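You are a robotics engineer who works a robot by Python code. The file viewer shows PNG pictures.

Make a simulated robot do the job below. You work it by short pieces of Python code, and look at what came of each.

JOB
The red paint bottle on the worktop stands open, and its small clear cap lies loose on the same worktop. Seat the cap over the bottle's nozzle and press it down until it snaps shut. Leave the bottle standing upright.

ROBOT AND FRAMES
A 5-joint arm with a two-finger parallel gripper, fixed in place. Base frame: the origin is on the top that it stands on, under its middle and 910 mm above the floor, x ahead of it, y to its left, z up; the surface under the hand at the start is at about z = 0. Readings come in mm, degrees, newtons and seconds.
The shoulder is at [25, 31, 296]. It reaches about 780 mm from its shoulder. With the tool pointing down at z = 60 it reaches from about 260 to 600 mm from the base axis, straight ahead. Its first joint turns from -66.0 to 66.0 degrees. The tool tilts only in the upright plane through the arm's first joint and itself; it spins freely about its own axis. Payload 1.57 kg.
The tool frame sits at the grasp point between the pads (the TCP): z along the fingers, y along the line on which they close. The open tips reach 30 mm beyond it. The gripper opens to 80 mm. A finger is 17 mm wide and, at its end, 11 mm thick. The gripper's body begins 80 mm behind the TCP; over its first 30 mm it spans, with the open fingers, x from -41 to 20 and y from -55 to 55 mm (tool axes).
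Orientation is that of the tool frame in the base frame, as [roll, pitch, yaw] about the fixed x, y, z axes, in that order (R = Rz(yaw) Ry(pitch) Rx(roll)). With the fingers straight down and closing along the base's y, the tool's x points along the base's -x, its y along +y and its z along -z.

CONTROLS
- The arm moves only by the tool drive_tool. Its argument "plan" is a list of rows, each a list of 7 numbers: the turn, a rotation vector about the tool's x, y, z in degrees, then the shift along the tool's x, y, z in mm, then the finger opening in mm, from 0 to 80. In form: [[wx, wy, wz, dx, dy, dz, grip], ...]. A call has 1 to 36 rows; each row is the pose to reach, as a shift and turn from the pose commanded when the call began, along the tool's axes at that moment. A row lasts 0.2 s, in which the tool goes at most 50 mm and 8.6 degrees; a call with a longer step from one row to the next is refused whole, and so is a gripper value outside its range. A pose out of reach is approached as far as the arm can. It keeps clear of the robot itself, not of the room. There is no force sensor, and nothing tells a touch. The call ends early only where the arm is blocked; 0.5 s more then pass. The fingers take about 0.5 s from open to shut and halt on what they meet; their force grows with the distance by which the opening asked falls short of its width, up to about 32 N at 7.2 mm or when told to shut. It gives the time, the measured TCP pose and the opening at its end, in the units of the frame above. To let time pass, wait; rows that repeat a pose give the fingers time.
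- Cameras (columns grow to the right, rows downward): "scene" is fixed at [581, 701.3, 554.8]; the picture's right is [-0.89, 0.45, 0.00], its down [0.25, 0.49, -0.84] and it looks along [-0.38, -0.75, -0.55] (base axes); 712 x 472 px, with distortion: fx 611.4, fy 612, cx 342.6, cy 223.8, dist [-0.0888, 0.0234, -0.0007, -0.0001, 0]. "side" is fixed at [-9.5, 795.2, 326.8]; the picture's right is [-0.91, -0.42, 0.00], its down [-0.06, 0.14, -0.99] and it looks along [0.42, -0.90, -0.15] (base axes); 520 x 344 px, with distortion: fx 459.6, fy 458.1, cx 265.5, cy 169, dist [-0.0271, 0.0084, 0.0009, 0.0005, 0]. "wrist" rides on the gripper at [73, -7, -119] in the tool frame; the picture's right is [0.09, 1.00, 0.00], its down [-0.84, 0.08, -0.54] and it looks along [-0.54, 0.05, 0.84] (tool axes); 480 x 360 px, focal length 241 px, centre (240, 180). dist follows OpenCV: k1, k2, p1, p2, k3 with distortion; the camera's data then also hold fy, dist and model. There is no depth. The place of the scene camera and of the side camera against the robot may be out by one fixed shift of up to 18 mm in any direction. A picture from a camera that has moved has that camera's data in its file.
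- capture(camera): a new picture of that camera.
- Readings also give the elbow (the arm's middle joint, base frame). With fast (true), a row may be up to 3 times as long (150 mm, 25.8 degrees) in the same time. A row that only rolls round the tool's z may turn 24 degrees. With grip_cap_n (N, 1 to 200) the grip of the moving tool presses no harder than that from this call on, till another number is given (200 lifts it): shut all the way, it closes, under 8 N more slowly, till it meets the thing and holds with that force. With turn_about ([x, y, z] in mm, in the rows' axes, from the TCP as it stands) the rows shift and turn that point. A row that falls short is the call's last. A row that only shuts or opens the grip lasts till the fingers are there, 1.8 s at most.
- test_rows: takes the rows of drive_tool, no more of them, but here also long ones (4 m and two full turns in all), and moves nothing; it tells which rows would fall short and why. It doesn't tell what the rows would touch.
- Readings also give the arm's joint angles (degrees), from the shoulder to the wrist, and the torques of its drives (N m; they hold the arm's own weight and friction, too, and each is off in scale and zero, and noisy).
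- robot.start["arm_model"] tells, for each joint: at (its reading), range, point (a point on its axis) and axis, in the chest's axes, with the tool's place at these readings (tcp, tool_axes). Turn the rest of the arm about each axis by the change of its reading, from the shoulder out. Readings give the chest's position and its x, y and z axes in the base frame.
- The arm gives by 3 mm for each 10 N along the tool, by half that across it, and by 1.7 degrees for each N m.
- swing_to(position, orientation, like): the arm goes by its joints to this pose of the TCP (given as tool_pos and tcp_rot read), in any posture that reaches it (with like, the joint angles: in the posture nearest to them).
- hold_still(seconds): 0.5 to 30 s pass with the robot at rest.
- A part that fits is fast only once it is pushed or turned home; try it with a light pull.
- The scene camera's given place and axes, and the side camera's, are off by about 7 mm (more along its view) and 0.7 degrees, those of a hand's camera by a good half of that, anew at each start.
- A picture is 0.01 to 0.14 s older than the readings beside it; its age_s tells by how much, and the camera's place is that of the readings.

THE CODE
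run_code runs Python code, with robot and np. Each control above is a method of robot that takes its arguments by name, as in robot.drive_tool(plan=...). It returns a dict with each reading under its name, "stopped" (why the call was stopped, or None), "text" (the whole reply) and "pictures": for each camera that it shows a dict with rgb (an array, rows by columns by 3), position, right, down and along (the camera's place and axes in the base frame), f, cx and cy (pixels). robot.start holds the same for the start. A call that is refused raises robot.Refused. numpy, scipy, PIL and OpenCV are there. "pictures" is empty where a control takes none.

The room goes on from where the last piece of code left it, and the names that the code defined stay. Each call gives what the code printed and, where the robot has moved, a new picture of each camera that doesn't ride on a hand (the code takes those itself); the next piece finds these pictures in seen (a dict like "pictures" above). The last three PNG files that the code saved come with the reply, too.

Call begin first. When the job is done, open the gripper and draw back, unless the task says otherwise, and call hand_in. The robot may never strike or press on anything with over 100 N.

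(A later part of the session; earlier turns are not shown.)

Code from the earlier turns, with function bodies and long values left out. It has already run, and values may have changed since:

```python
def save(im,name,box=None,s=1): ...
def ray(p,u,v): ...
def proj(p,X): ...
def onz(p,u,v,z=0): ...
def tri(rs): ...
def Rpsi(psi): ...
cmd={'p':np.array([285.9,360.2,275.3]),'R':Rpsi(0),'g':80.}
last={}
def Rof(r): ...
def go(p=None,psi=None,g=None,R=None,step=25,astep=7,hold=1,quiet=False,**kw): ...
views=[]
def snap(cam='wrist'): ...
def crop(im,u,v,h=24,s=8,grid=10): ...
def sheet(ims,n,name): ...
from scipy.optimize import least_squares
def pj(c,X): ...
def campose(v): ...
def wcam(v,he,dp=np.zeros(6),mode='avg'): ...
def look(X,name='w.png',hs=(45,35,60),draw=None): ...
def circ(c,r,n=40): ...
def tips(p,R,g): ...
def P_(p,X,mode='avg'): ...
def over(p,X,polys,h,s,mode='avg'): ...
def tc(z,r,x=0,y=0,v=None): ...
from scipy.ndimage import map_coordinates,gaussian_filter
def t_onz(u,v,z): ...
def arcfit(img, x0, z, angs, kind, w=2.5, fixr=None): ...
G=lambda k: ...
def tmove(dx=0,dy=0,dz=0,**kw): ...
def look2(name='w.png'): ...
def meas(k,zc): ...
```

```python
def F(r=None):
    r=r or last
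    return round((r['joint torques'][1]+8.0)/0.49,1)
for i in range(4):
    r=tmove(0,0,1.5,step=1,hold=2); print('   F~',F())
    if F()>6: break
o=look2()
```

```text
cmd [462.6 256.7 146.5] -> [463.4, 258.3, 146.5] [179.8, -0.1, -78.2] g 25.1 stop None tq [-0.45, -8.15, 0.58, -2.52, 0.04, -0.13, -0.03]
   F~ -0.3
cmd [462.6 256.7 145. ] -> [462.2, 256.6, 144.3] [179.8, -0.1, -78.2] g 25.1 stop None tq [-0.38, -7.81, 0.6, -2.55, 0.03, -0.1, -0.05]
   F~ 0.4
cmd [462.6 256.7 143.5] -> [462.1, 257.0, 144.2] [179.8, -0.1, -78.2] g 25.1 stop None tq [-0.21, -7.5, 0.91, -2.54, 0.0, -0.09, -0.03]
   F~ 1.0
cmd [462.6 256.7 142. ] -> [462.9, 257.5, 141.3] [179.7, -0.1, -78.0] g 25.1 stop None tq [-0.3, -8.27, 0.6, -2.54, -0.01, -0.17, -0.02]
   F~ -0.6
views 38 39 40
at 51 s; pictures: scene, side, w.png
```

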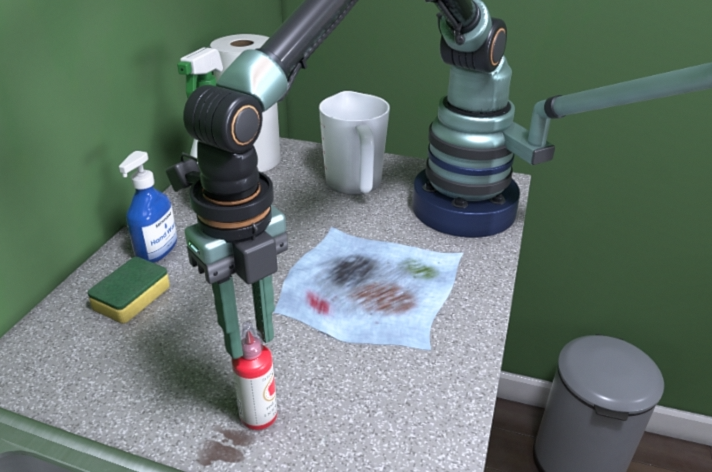

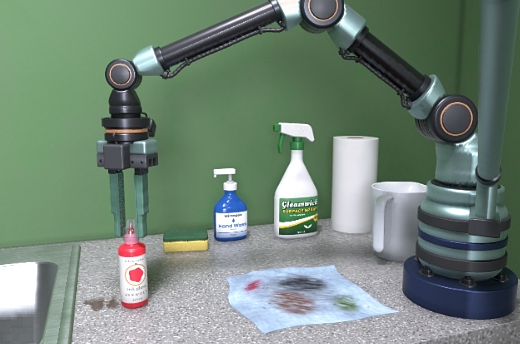

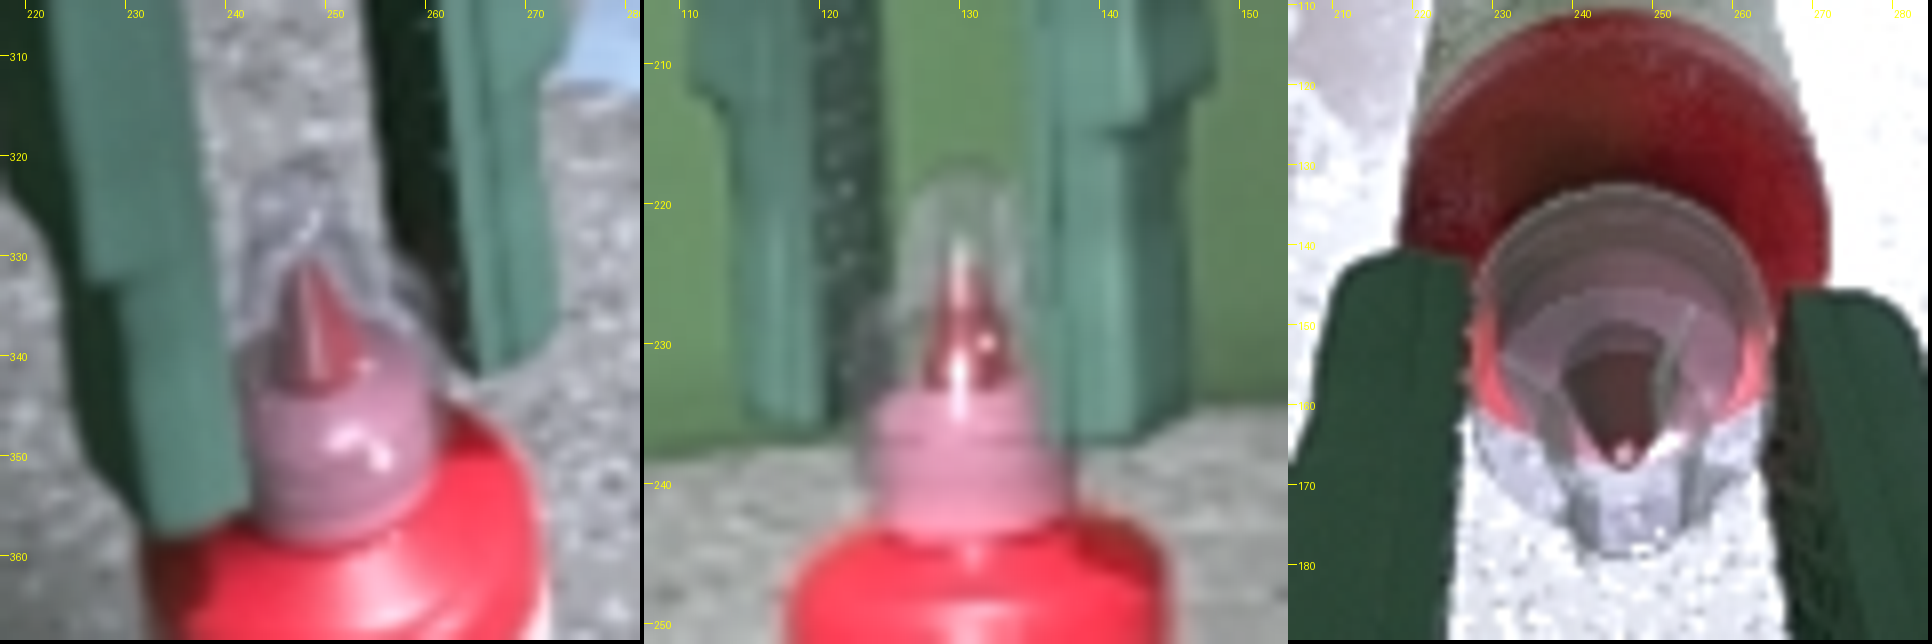

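```python
def shift(a,b,box):
    x0,y0,x1,y1=box
    def ch(i):
        i=i.astype(np.float32); return (i[...,0]-i[...,1])/(i.sum(2)+30)*3
    A=ch(a);B=ch(b); yy,xx=np.mgrid[y0:y1,x0:x1]
    A=gaussian_filter(A,.7);B=gaussian_filter(B,.7)
    s=least_squares(lambda d:(map_coordinates(B,[yy+d[1],xx+d[0]],order=3)*d[2]-A[y0:y1,x0:x1]).ravel().astype(float),[0.1,0.1,1],diff_step=None,x_scale=1,jac='3-point',loss='soft_l1',f_scale=.1) if 0 else None
    best=None
    for step,rg in((.5,4),(.1,.5)):
        c=(0,0) if best is None else best[1:]
        for dx in c[0]+np.arange(-rg,rg+1e-6,step):
            for dy in c[1]+np.arange(-rg,rg+1e-6,step):
                e=-np.corrcoef(map_coordinates(B[y0-8:y1+8,x0-8:x1+8],[yy-y0+8+dy,xx-x0+8+dx],order=3).ravel(),A[y0:y1,x0:x1].ravel())[0,1]
                if best is None or e<best[0]: best=(e,dx,dy)
    return np.round(best[1:],2)
def lean(ksc,ksd):
    print('side top',shift(views[26]['rgb'],views[ksd]['rgb'],(114,247,150,260)),'base',shift(views[26]['rgb'],views[ksd]['rgb'],(117,296,153,312)))
    print('scene top',shift(views[25]['rgb'],views[ksc]['rgb'],(228,363,278,382)),'base',shift(views[25]['rgb'],views[ksc]['rgb'],(238,412,282,434)))
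lean(35,36);lean(38,39)
```

```text
side top [ 0.3 -0.1] base [-0.  -0.1]
scene top [ 0.2 -0.6] base [-0.  -0.2]
side top [-0.6  0.1] base [-0.1 -0. ]
scene top [0.2 0.6] base [0. 0.]
at 51 s; pictures: none, as the robot has not moved
```

```python
go(cmd['p']+[-0.2,-0.7,-1],step=1,hold=2); print(F())
o=look2(); lean(len(views)-3,len(views)-2)
for i in range(4):
    r=tmove(0,0,1.2,step=1,hold=2); print('   F~',F())
    if F()>4: break
o=look2(); lean(len(views)-3,len(views)-2)
```

```text
cmd [462.4 256.  141. ] -> [462.6, 257.8, 141.4] [179.9, 0.0, -78.1] g 25.1 stop None tq [-0.24, -7.49, 0.6, -2.83, -0.01, 0.03, -0.03]
1.0
views 41 42 43
side top [-0.1 -0. ] base [0. 0.]
scene top [ 0.3 -0. ] base [0. 0.]
cmd [462.4 256.  139.8] -> [461.8, 257.7, 139.7] [179.8, -0.1, -78.1] g 25.1 stop None tq [-0.28, -7.73, 0.85, -2.47, 0.0, -0.07, -0.07]
   F~ 0.6
cmd [462.4 256.  138.6] -> [464.0, 256.0, 139.3] [179.8, -0.1, -78.1] g 25.1 stop None tq [-0.17, -7.39, 0.66, -2.76, -0.04, -0.07, -0.05]
   F~ 1.2
cmd [462.4 256.  137.4] -> [462.9, 257.1, 139.3] [179.8, -0.1, -78.1] g 25.1 stop None tq [-0.06, -7.94, 0.77, -2.85, -0.02, -0.04, -0.04]
   F~ 0.1
cmd [462.4 256.  136.2] -> [463.5, 256.2, 136.0] [179.8, -0.1, -78.1] g 25.1 stop None tq [0.03, -7.58, 0.77, -2.62, -0.02, -0.05, -0.05]
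   F~ 0.9
views 44 45 46
side top [-0.3 -0.3] base [-0.  -0.2]
scene top [-0.3 -0.1] base [-0.1 -0.1]
at 56 s; pictures: scene, side, w.png
```

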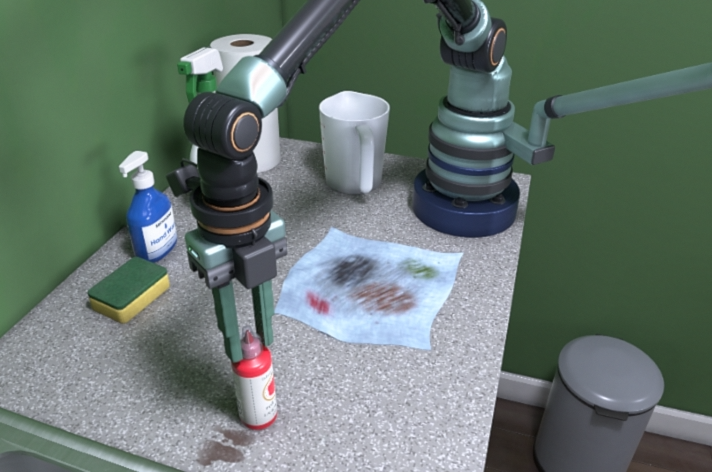

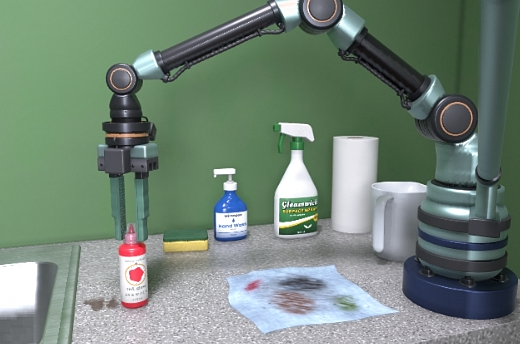

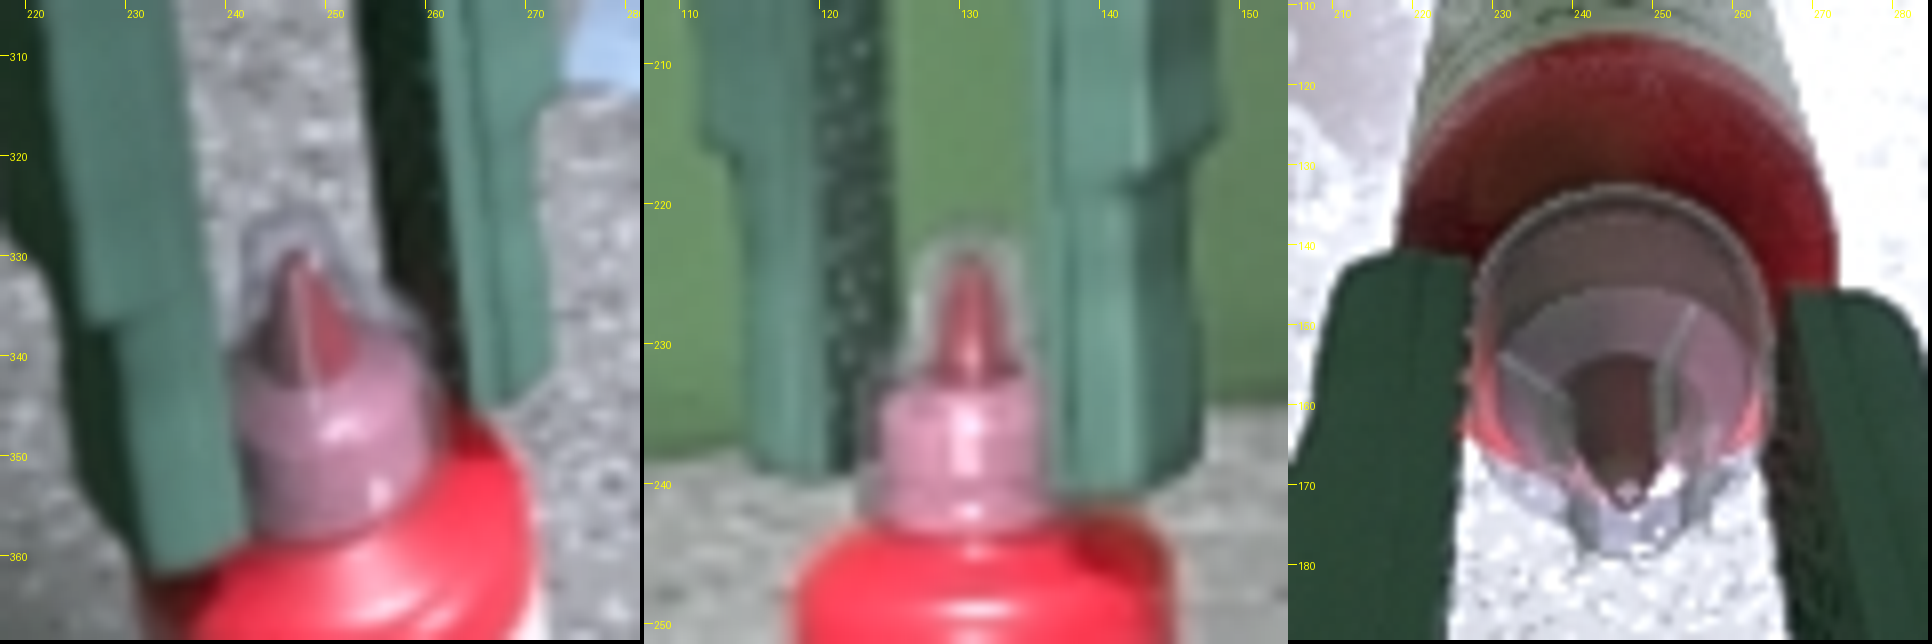

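```python
log=[]
for i in range(6):
    r=tmove(0,0,1,step=1,hold=2); print('   F~',F())
    log.append(snap('wrist'))
    if F()>12: break
sheet([crop(v['rgb'],245,145,h=40,s=7)[0] for v in log],3,'a.png')
o=look2(); lean(len(views)-3,len(views)-2)
```

```text
cmd [462.4 256.  135.2] -> [463.0, 257.7, 135.0] [179.8, -0.1, -78.1] g 25.1 stop None tq [-0.31, -7.92, 0.38, -2.64, -0.04, 0.07, -0.05]
   F~ 0.2
cmd [462.4 256.  134.2] -> [462.4, 255.8, 134.4] [179.8, 0.0, -78.1] g 25.1 stop None tq [-0.25, -7.83, 0.7, -2.79, 0.02, 0.14, -0.05]
   F~ 0.3
cmd [462.4 256.  133.2] -> [462.3, 257.2, 133.4] [179.8, 0.0, -78.1] g 25.1 stop None tq [0.01, -7.19, 0.6, -2.38, -0.01, -0.06, -0.06]
   F~ 1.7
cmd [462.4 256.  132.2] -> [462.6, 256.8, 134.0] [179.8, -0.1, -78.1] g 25.1 stop None tq [0.26, -7.16, 0.38, -1.99, -0.03, -0.16, -0.04]
   F~ 1.7
cmd [462.4 256.  131.2] -> [462.7, 256.9, 133.9] [179.9, 0.0, -78.1] g 25.1 stop None tq [0.1, -5.87, 0.77, -1.84, -0.02, -0.21, -0.05]
   F~ 4.3
cmd [462.4 256.  130.2] -> [462.5, 256.4, 133.8] [179.9, 0.0, -78.1] g 25.1 stop None tq [0.39, -4.96, 0.75, -1.54, -0.01, -0.09, -0.01]
   F~ 6.2
views 53 54 55
side top [-0.1 -0.4] base [-0.  -0.2]
scene top [-0.3 -0. ] base [-0.1 -0.1]
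at 60 s; pictures: scene, side, a.png, w.png
```

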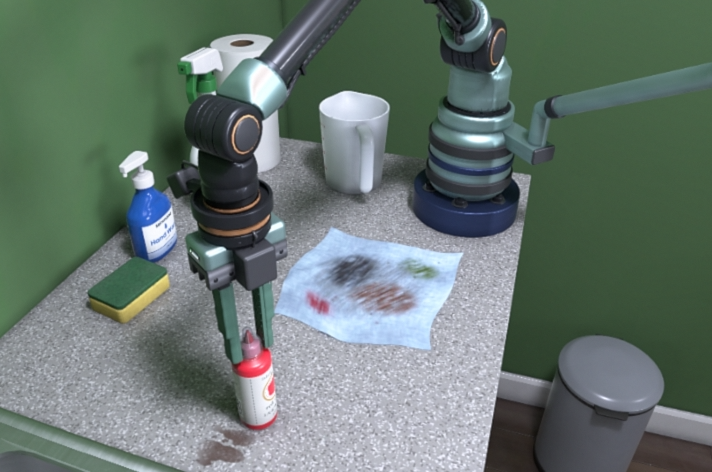

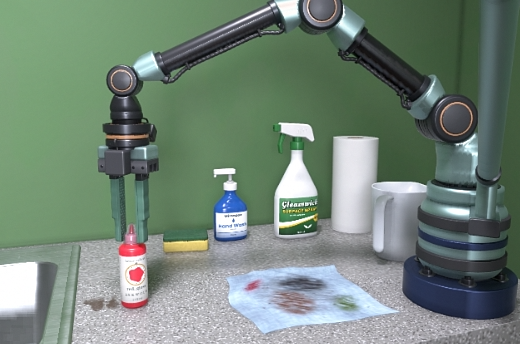

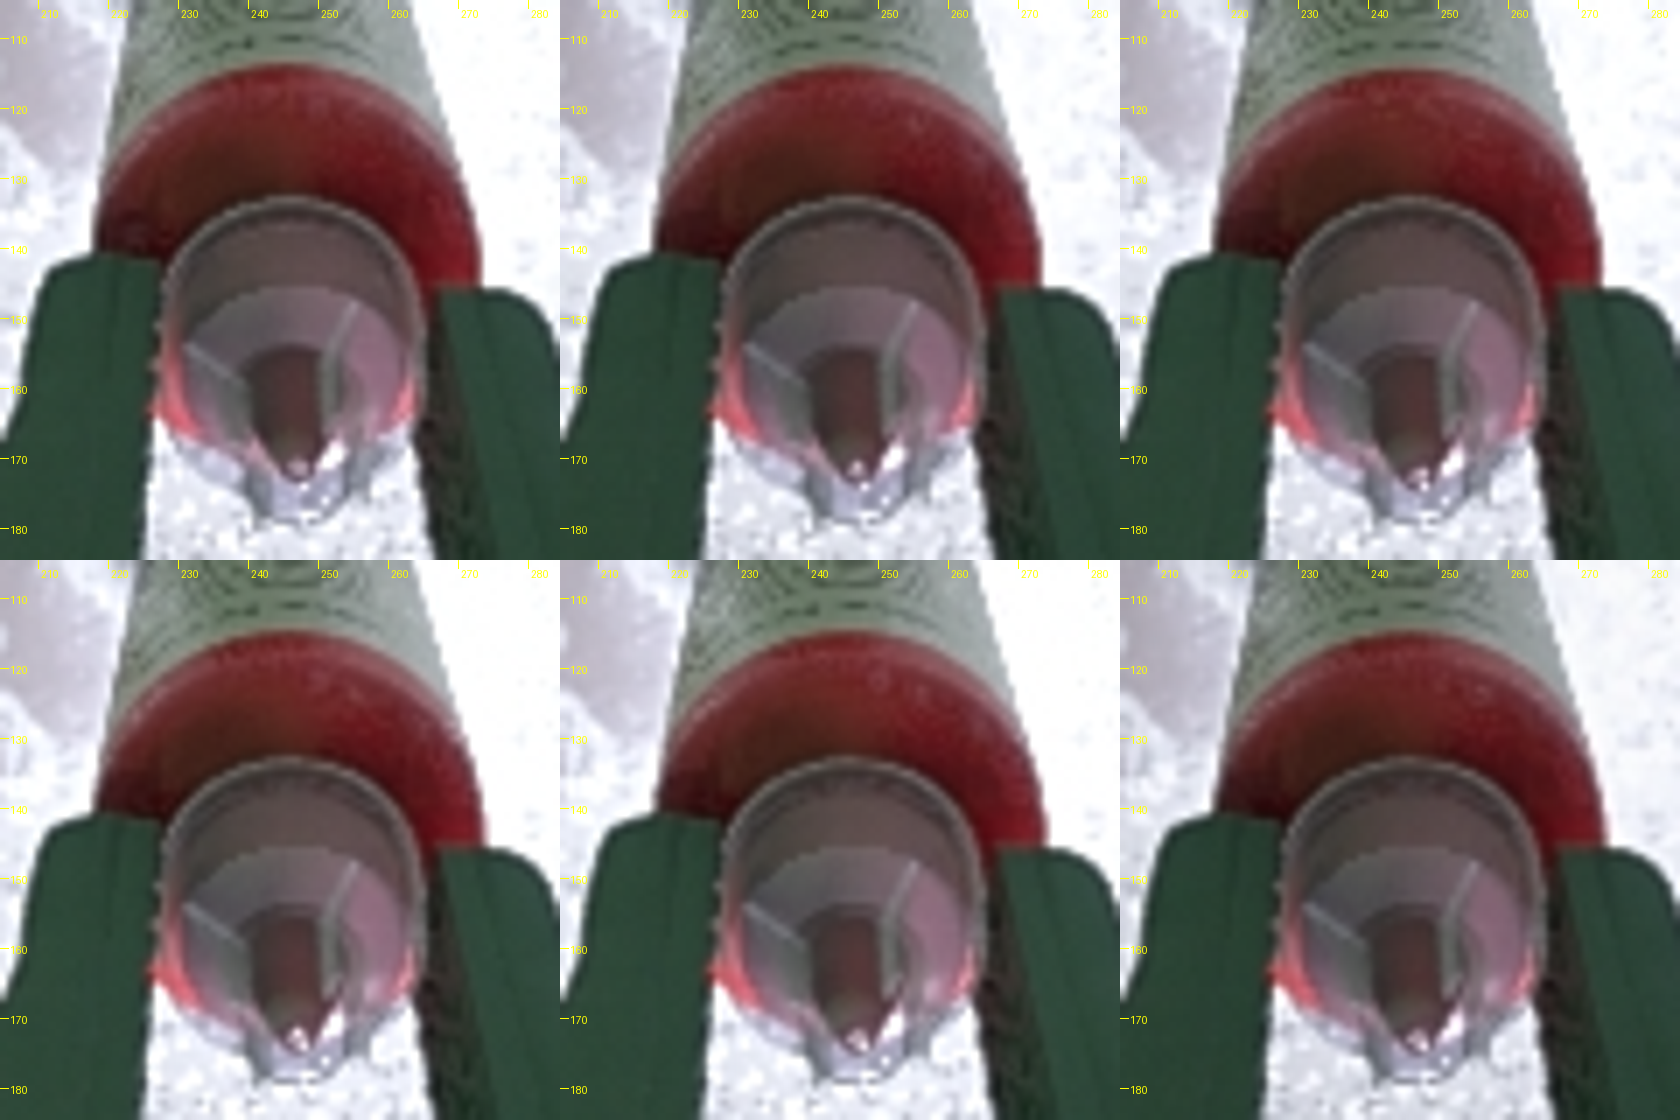

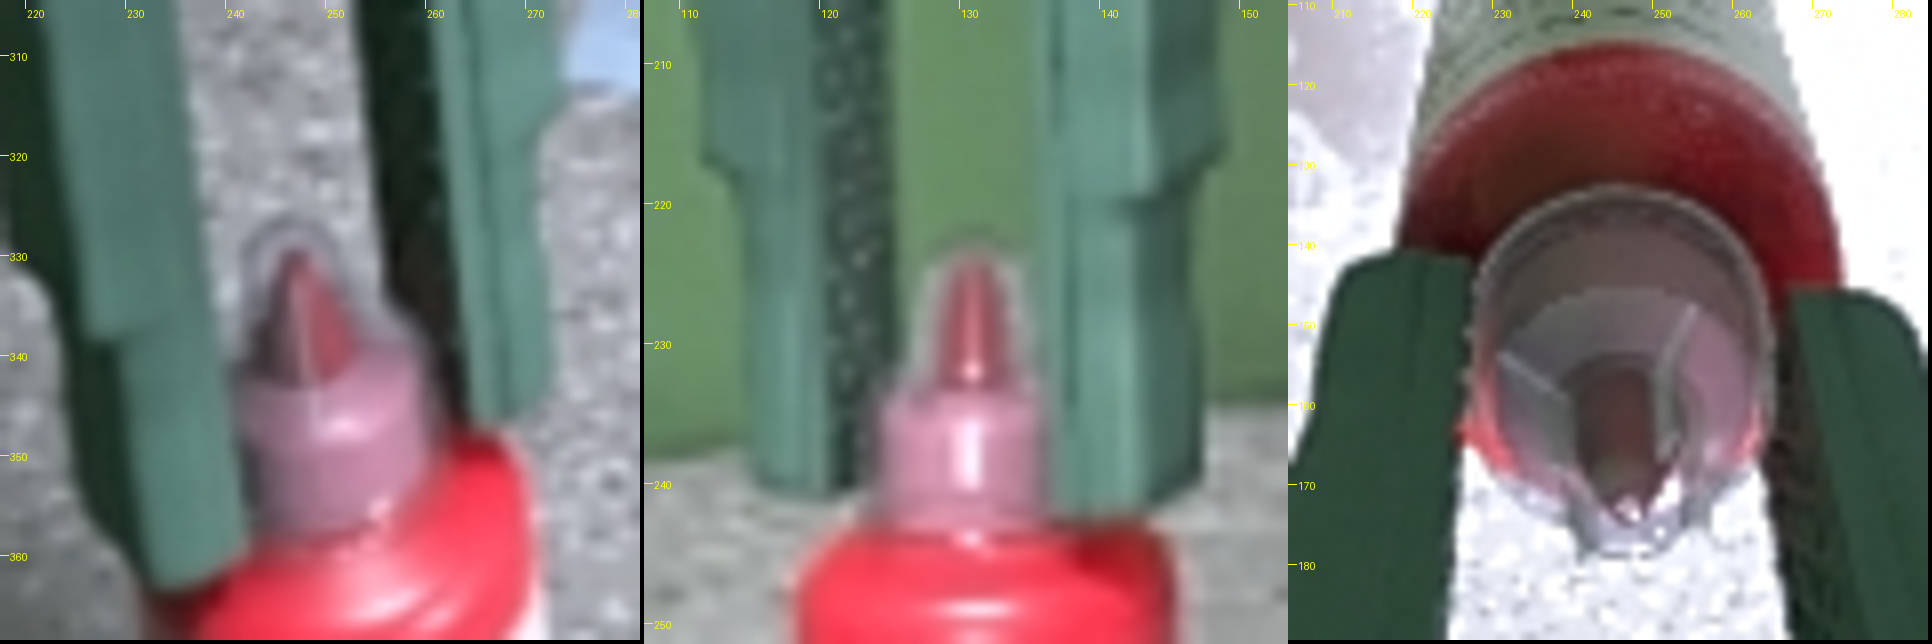

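```python
log=[]
for i in range(6):
    r=tmove(0,0,1,step=1,hold=2); print('   F~',F())
    log.append(snap('wrist'))
    if F()>25 or r['stopped']: break
sheet([crop(v['rgb'],245,145,h=40,s=7)[0] for v in log],3,'a.png')
o=look2(); lean(len(views)-3,len(views)-2)
```

```text
cmd [462.4 256.  129.2] -> [462.9, 256.8, 133.8] [180.0, 0.0, -78.3] g 25.1 stop None tq [0.17, -3.43, 0.56, -1.17, 0.01, -0.54, -0.05]
   F~ 9.3
cmd [462.4 256.  128.2] -> [462.9, 256.9, 133.8] [180.0, 0.0, -78.3] g 25.1 stop None tq [0.21, -3.22, 0.77, -1.18, -0.01, -0.51, -0.08]
   F~ 9.8
cmd [462.4 256.  127.2] -> [463.6, 256.8, 133.1] [180.0, 0.0, -78.3] g 25.1 stop None tq [0.69, -2.01, 0.43, -0.3, -0.02, -0.78, -0.12]
   F~ 12.2
cmd [462.4 256.  126.2] -> [463.6, 256.7, 133.1] [180.0, 0.0, -78.3] g 25.1 stop None tq [0.44, -1.55, 0.59, -0.47, -0.03, -0.71, -0.06]
   F~ 13.2
cmd [462.4 256.  125.2] -> [463.4, 256.9, 132.9] [-179.9, 0.0, -78.2] g 25.1 stop None tq [-0.2, 0.15, 0.57, 0.43, -0.01, -0.67, -0.09]
   F~ 16.6
cmd [462.4 256.  124.2] -> [463.4, 257.0, 132.8] [-179.9, 0.0, -78.2] g 25.1 stop None tq [-0.06, 0.34, 0.63, 0.3, 0.0, -0.68, -0.04]
   F~ 17.0
views 62 63 64
side top [-0.6 -0. ] base [-0.3 -0. ]
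scene top [-0.1  0.8] base [-0.3  0.2]
at 64 s; pictures: scene, side, a.png, w.png
```

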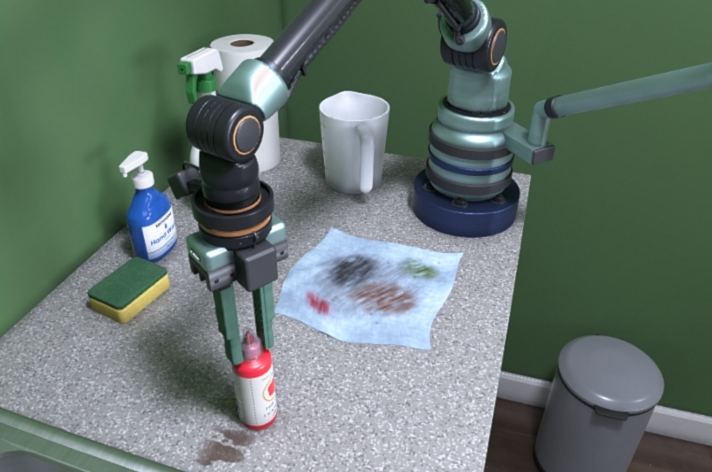

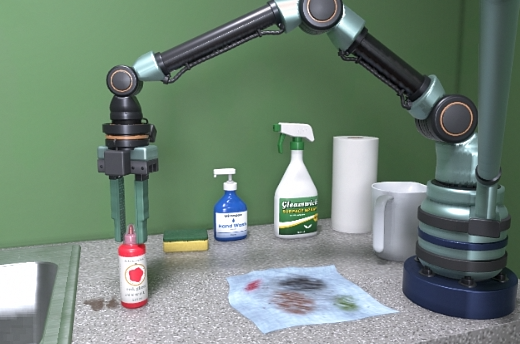

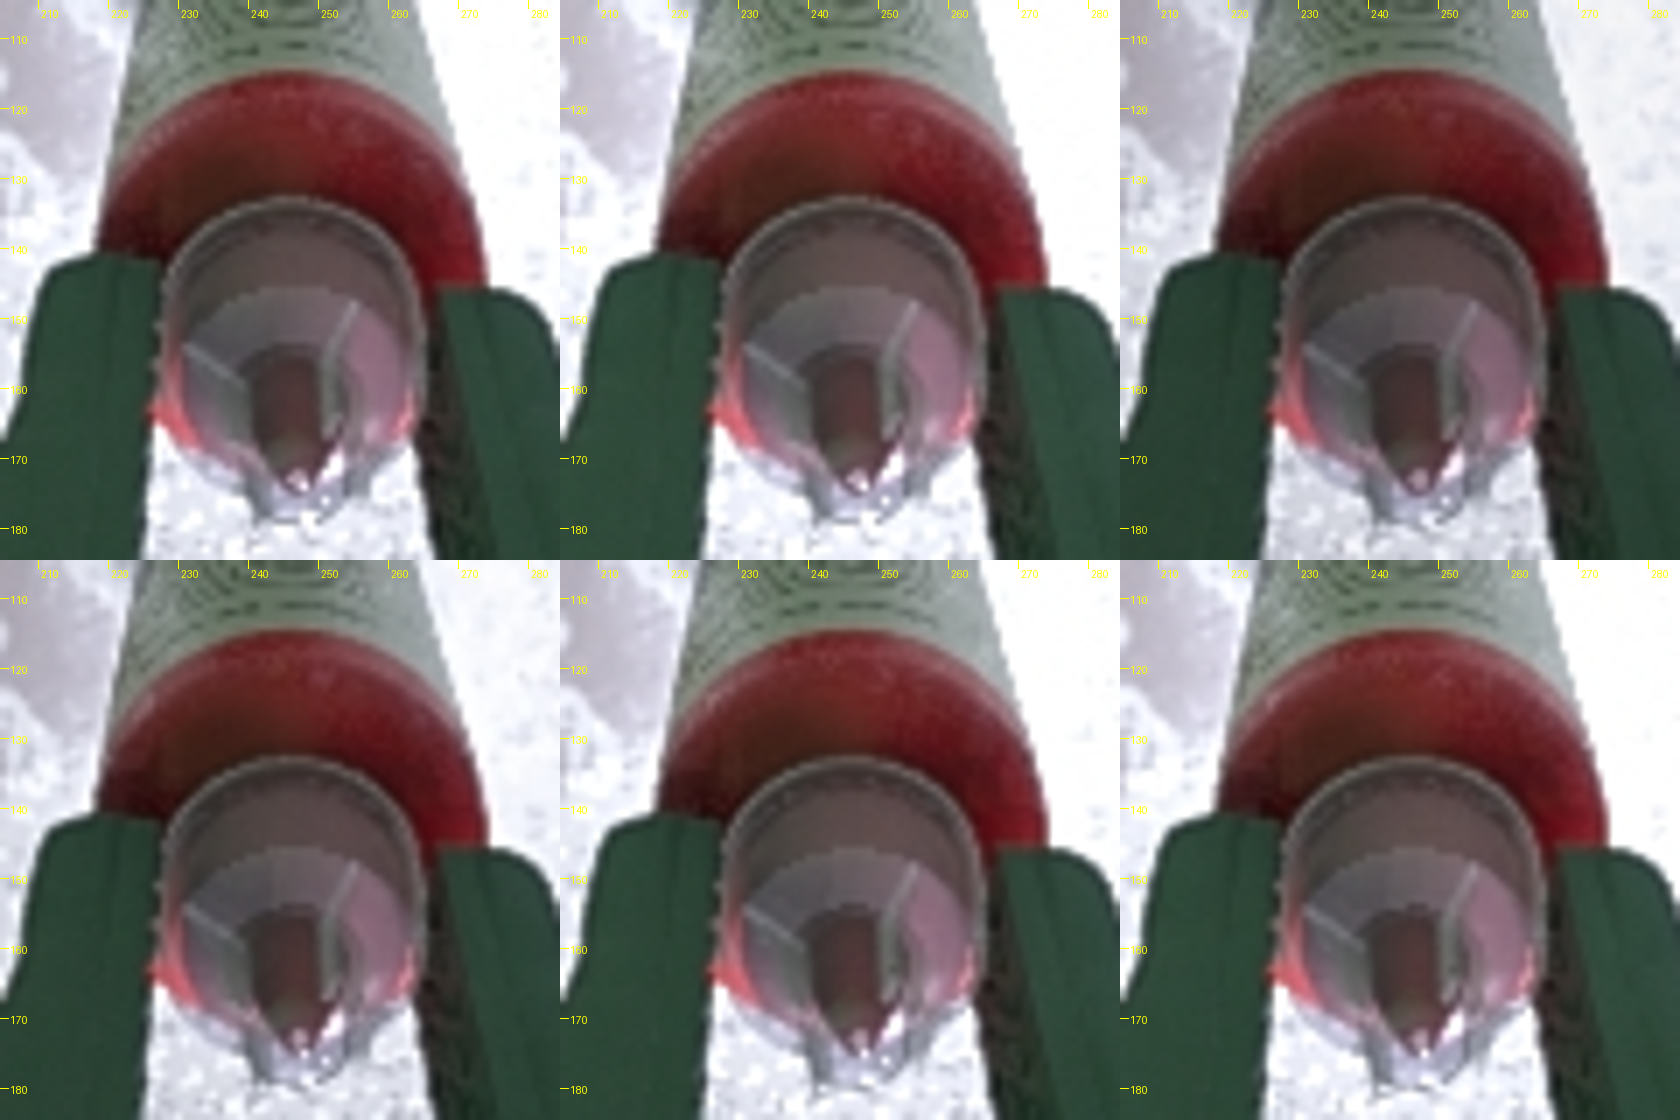

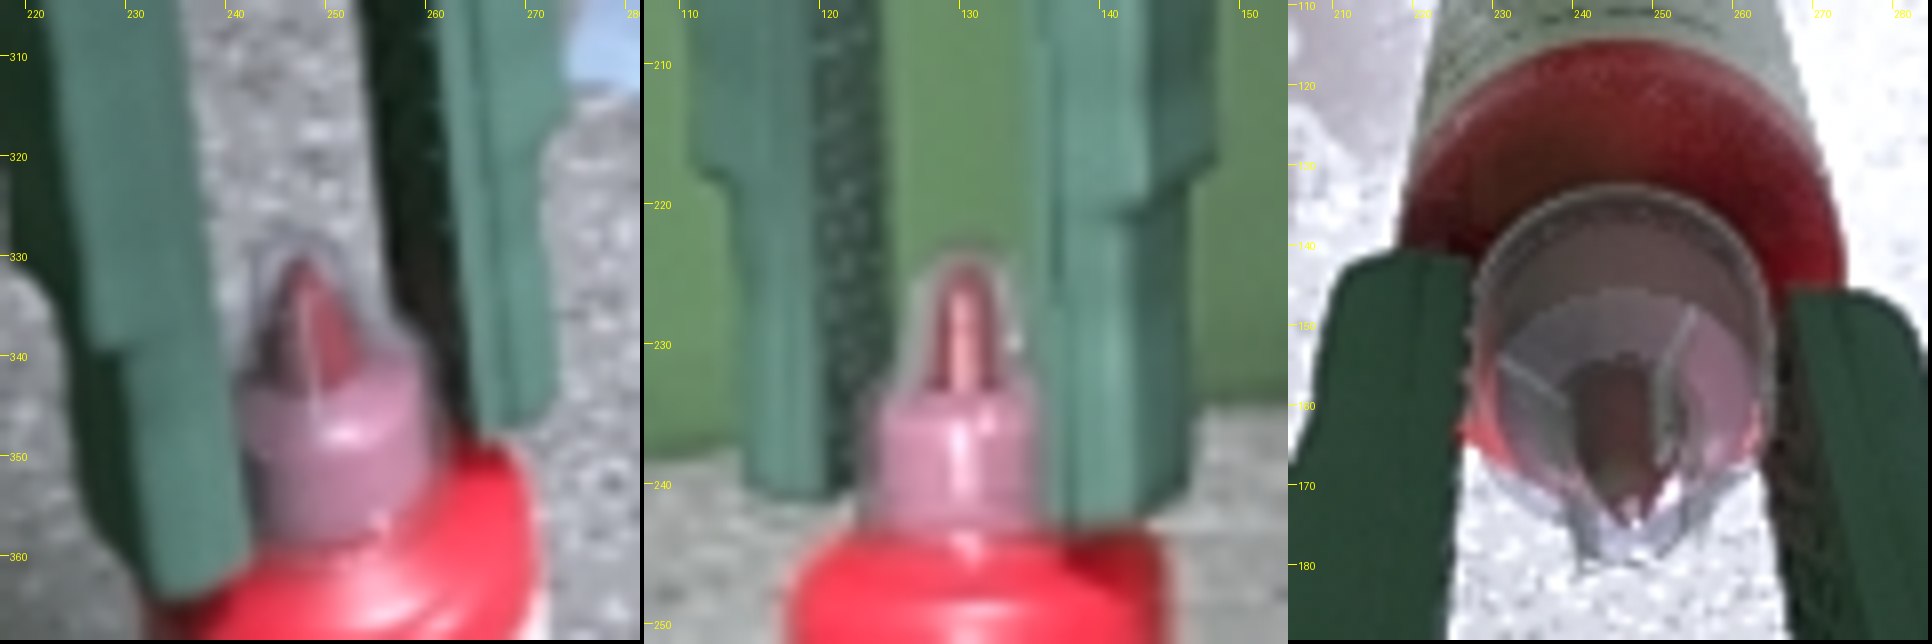

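```python
go([462.4,256,133.5],step=2,hold=2); print(F())
o1=look2('a.png'); lean(len(views)-3,len(views)-2)
go([462.4,256,139],step=1.5,hold=3); print(F())
o=look2(); lean(len(views)-3,len(views)-2)
```

```text
cmd [462.4 256.  133.5] -> [463.3, 256.1, 134.7] [180.0, 0.0, -78.0] g 25.1 stop None tq [0.44, -6.58, 0.83, -1.96, 0.0, 0.27, -0.12]
2.9
views 65 66 67
side top [ 0.5 -0.3] base [ 0.6 -0.3]
scene top [ 0.1 -0.8] base [-0.1 -0.9]
cmd [462.4 256.  139. ] -> [462.1, 256.9, 140.6] [179.8, 0.0, -78.1] g 25.1 stop None tq [-0.44, -8.69, 0.69, -3.09, 0.02, 0.0, -0.04]
-1.4
views 68 69 70
side top [ 0.2 -2.7] base [ 0.5 -2.7]
scene top [-0.2 -3.3] base [-0.1 -3.1]
at 67 s; pictures: scene, side, a.png, w.png
```

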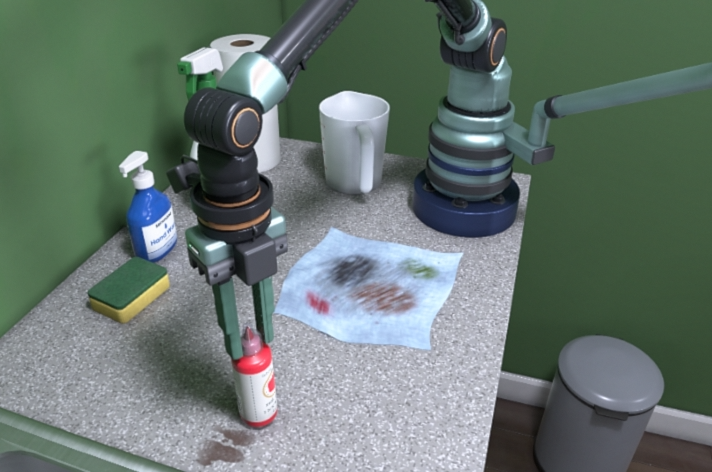

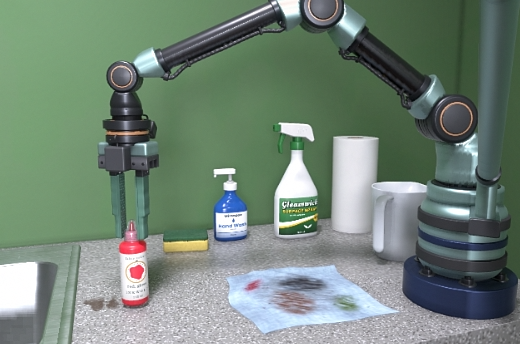

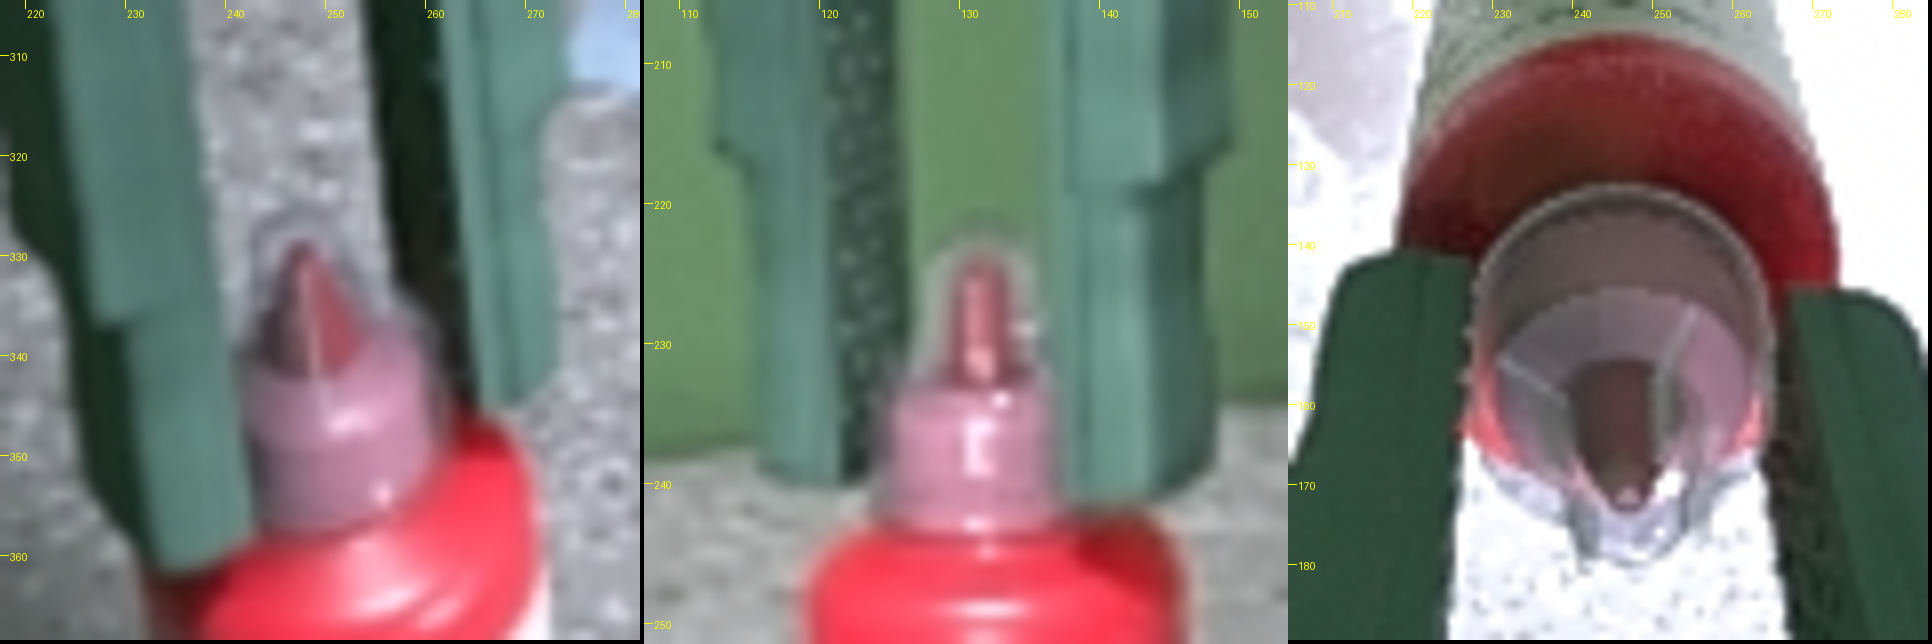

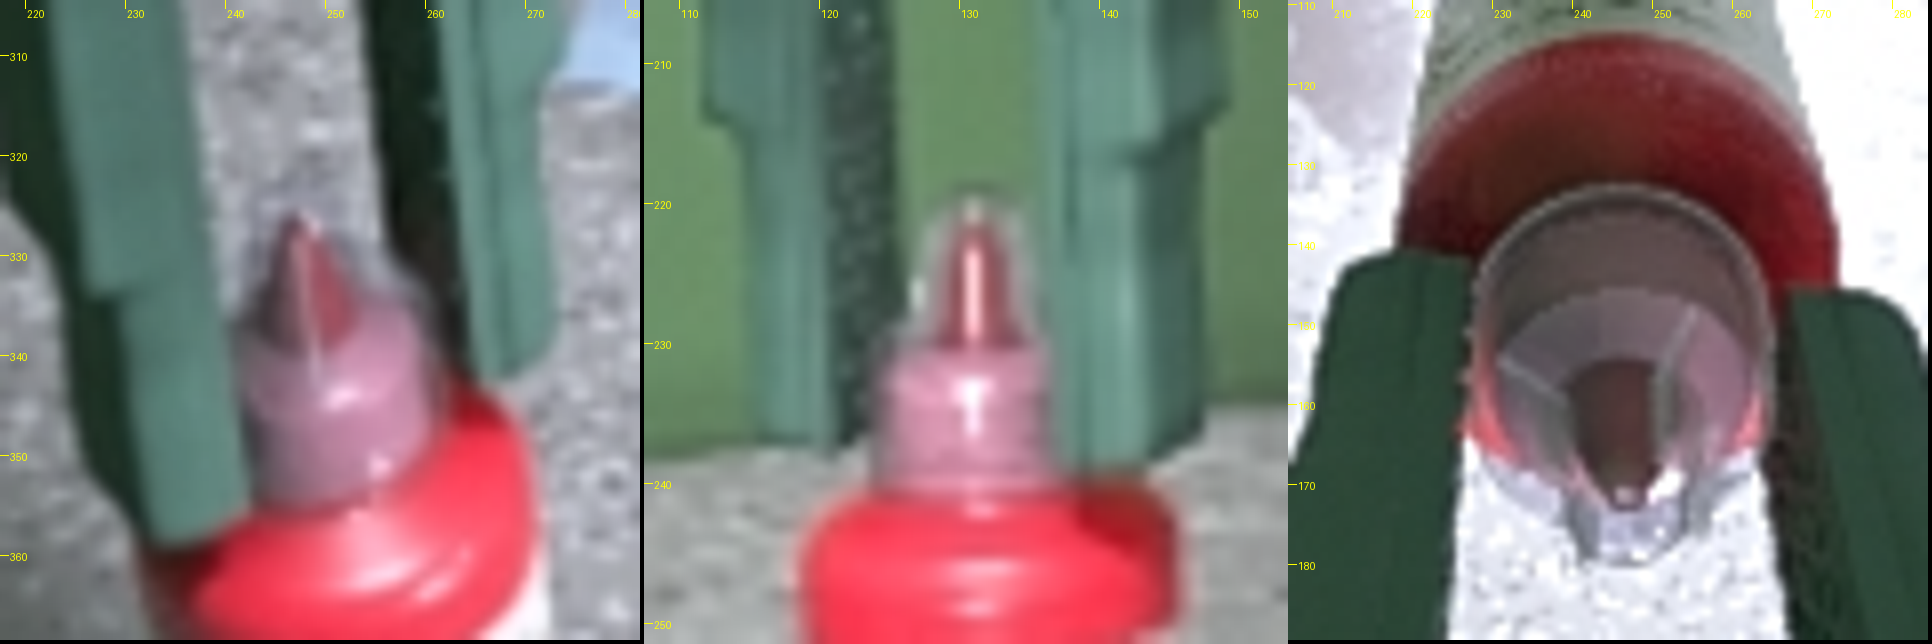

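```python
go([462.6,256.4,135],step=1,hold=2); print(F())
log=[snap()]
for z in(131,127,124,121.5):
    r=go([462.4,256.0,z],step=1.5,hold=2); print('  F',F()); log.append(snap())
    if r['stopped']: break
go([462.6,256.5,134.5],step=2,hold=3); print(F()); log.append(snap())
sheet([crop(v['rgb'],245,145,h=40,s=7)[0] for v in log],3,'a.png')
o=look2(); lean(len(views)-3,len(views)-2)
```

```text
cmd [462.6 256.4 135. ] -> [462.7, 257.0, 136.4] [179.8, -0.1, -78.1] g 25.1 stop None tq [-0.08, -7.29, 0.89, -2.48, 0.02, -0.17, -0.05]
1.4
cmd [462.4 256.  131. ] -> [462.9, 257.2, 136.4] [179.8, -0.1, -78.1] g 25.1 stop None tq [-0.07, -4.28, 0.5, -1.48, -0.02, -0.52, -0.08]
  F 7.6
cmd [462.4 256.  127. ] -> [463.1, 256.4, 134.7] [-180.0, 0.0, -78.1] g 25.1 stop None tq [0.5, -0.91, 0.87, -0.12, 0.02, -0.79, -0.04]
  F 14.5
cmd [462.4 256.  124. ] -> [464.2, 257.8, 133.5] [180.0, -0.1, -78.1] g 25.2 stop None tq [0.53, -0.4, 0.56, 0.2, -0.04, -0.91, -0.05]
  F 15.5
cmd [462.4 256.  121.5] -> [463.9, 257.2, 129.7] [-179.9, 0.0, -78.2] g 25.2 stop None tq [-0.35, -0.75, 0.68, 0.03, 0.0, -0.68, -0.06]
  F 14.8
cmd [462.6 256.5 134.5] -> [462.6, 256.2, 133.5] [179.9, 0.0, -78.3] g 25.2 stop None tq [-0.09, -8.73, 0.65, -2.76, -0.02, -0.05, -0.04]
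-1.5
views 77 78 79
side top [-0.7 -2.5] base [-0.2 -2.5]
scene top [-0.6 -1.7] base [-0.9 -2.2]
at 75 s; pictures: scene, side, a.png, w.png
```

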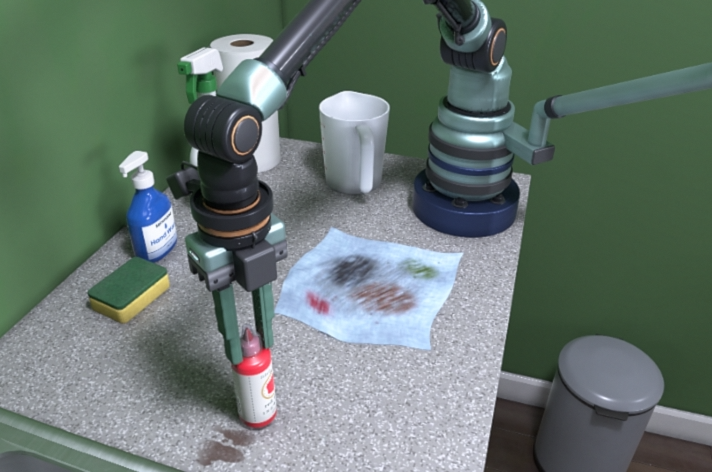

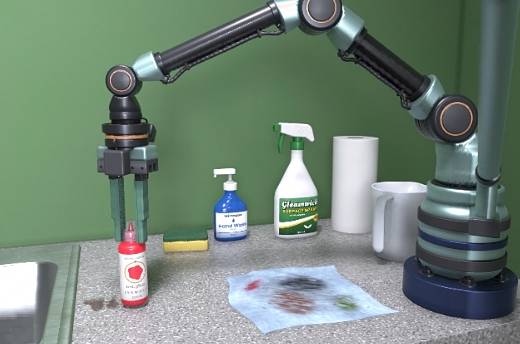

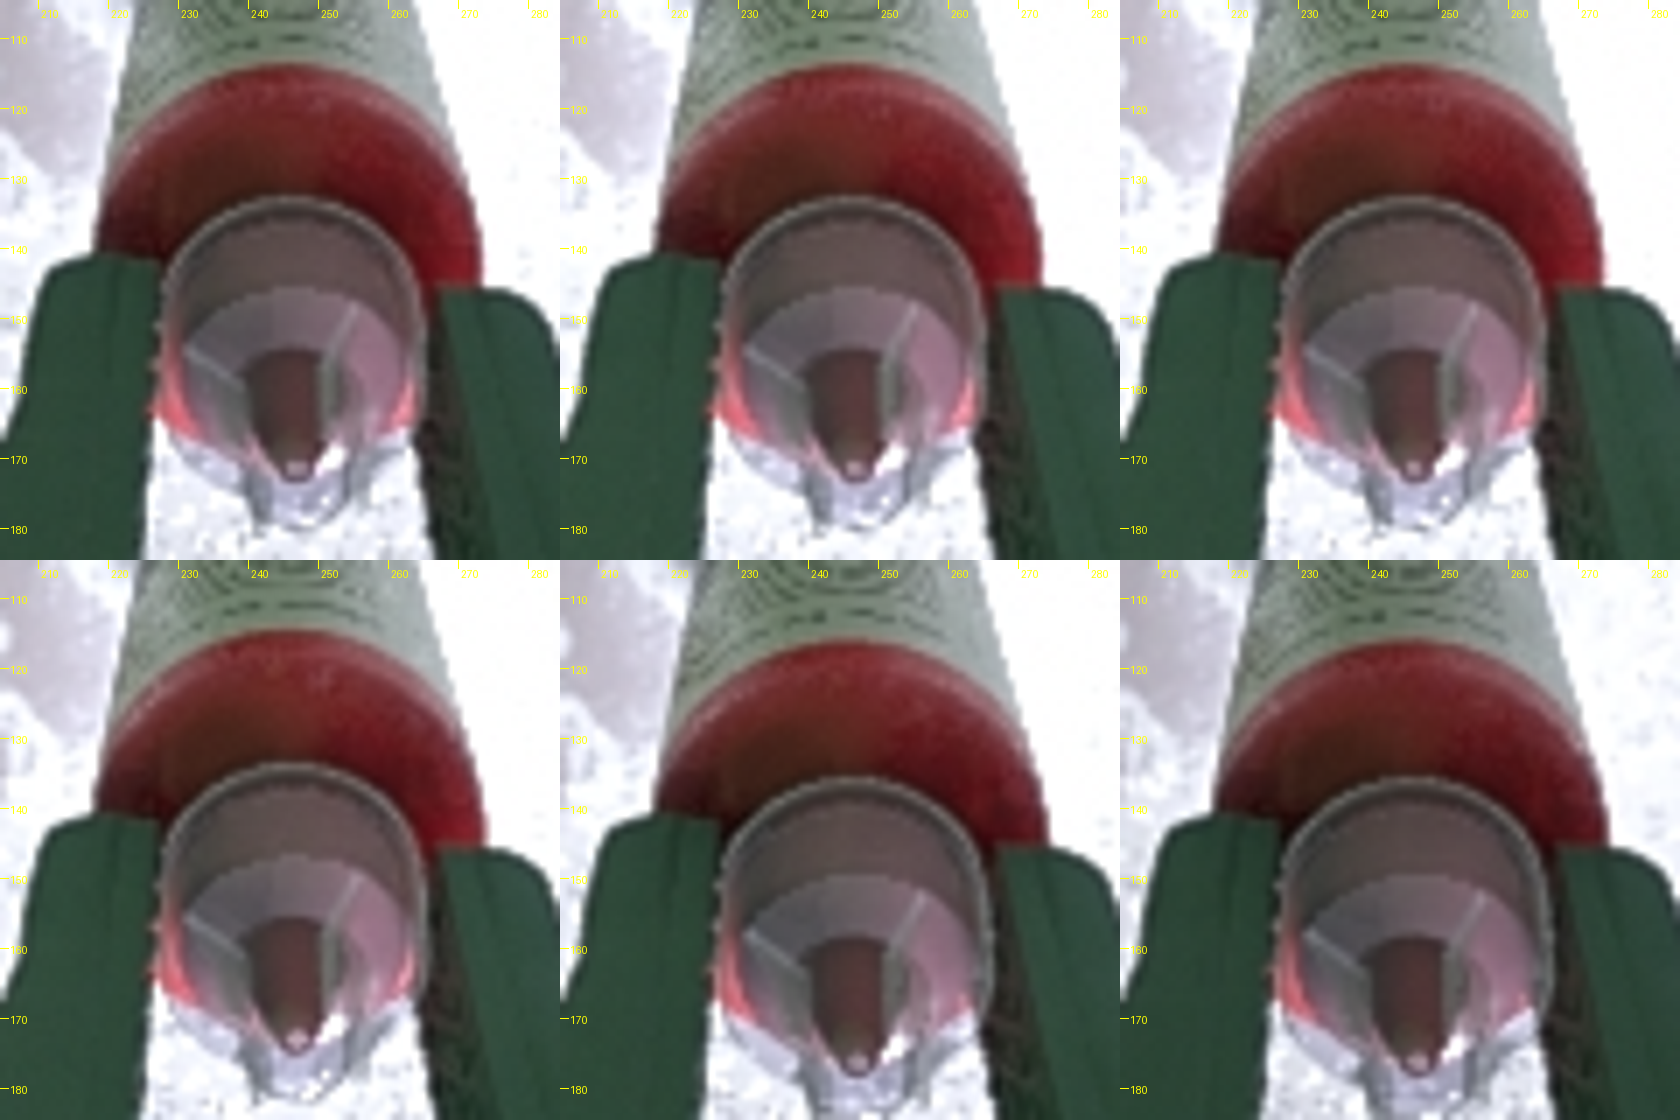

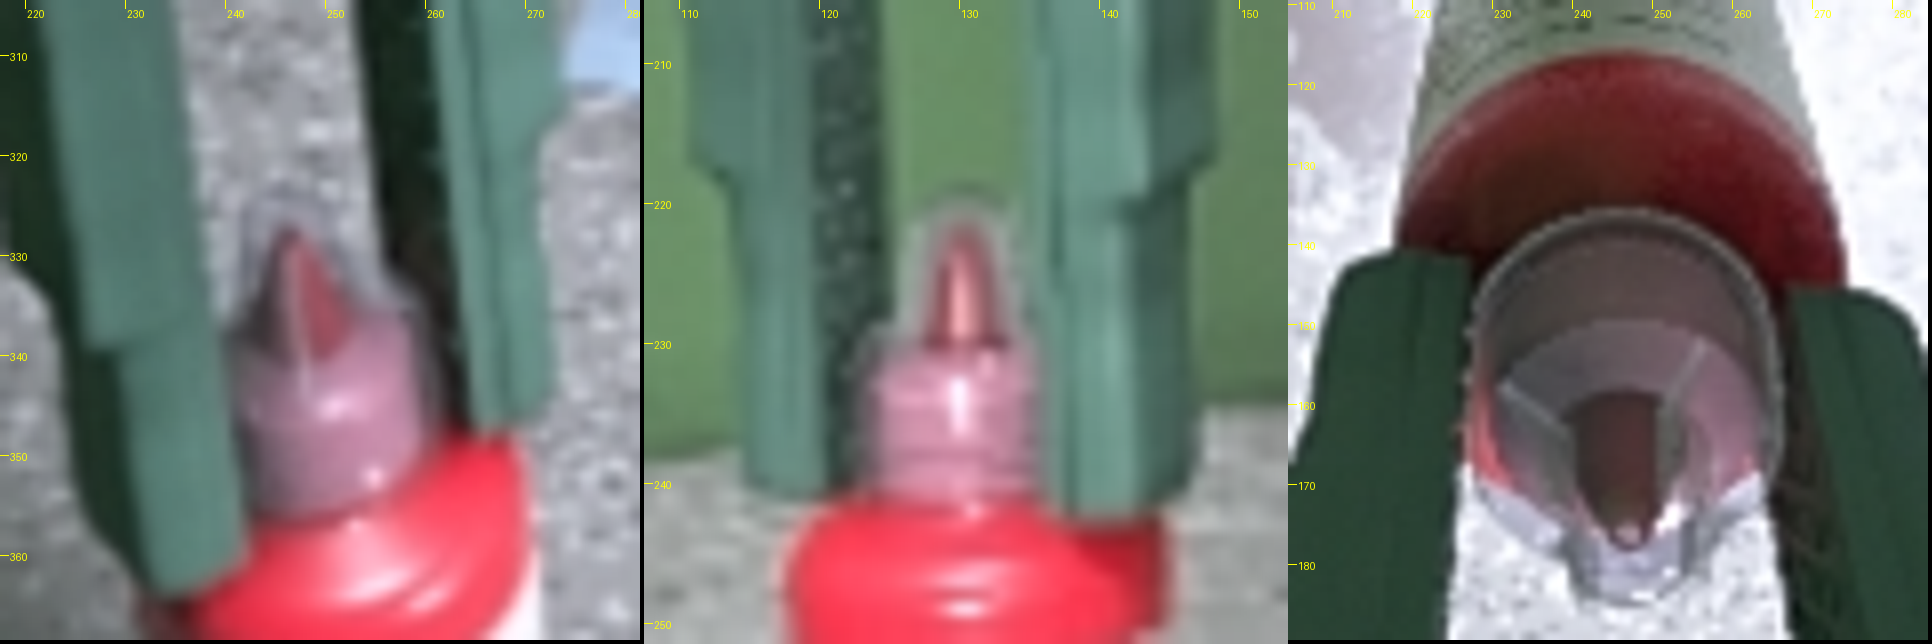

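```python
go([462.4,256.3,129.5],step=1,hold=3); print(F())
o=look2('a.png'); lean(len(views)-3,len(views)-2)
go(g=30,hold=2)
go(g=50,hold=2)
go([462.4,256.3,180],step=10,hold=2)
o=look2(); lean(len(views)-3,len(views)-2)
```

```text
cmd [462.4 256.3 129.5] -> [463.1, 258.2, 130.1] [-180.0, 0.1, -78.3] g 25.2 stop None tq [-0.14, -7.86, 0.75, -2.54, 0.01, 0.06, -0.07]
0.3
views 80 81 82
side top [-0.7 -0. ] base [-0.3 -0. ]
scene top [0.4 1.3] base [-0.1  0.4]
cmd [462.4 256.3 129.5] -> [463.1, 258.2, 130.0] [-180.0, 0.1, -78.3] g 29.8 stop None tq [-0.17, -7.86, 0.8, -2.77, 0.02, 0.0, -0.05]
cmd [462.4 256.3 129.5] -> [463.1, 258.2, 130.1] [-180.0, 0.1, -78.3] g 49.9 stop None tq [-0.14, -7.99, 0.6, -2.75, -0.04, 0.0, -0.02]
cmd [462.4 256.3 180. ] -> [463.5, 256.3, 180.0] [-180.0, 0.1, -78.3] g 49.9 stop None tq [-0.12, -7.44, 0.54, -3.04, -0.01, 0.04, -0.06]
views 83 84 85
side top [-0.4  0.1] base [-0.4  0.1]
scene top [-0.1  0.4] base [-0.   0.4]
at 81 s; pictures: scene, side, a.png, w.png
```

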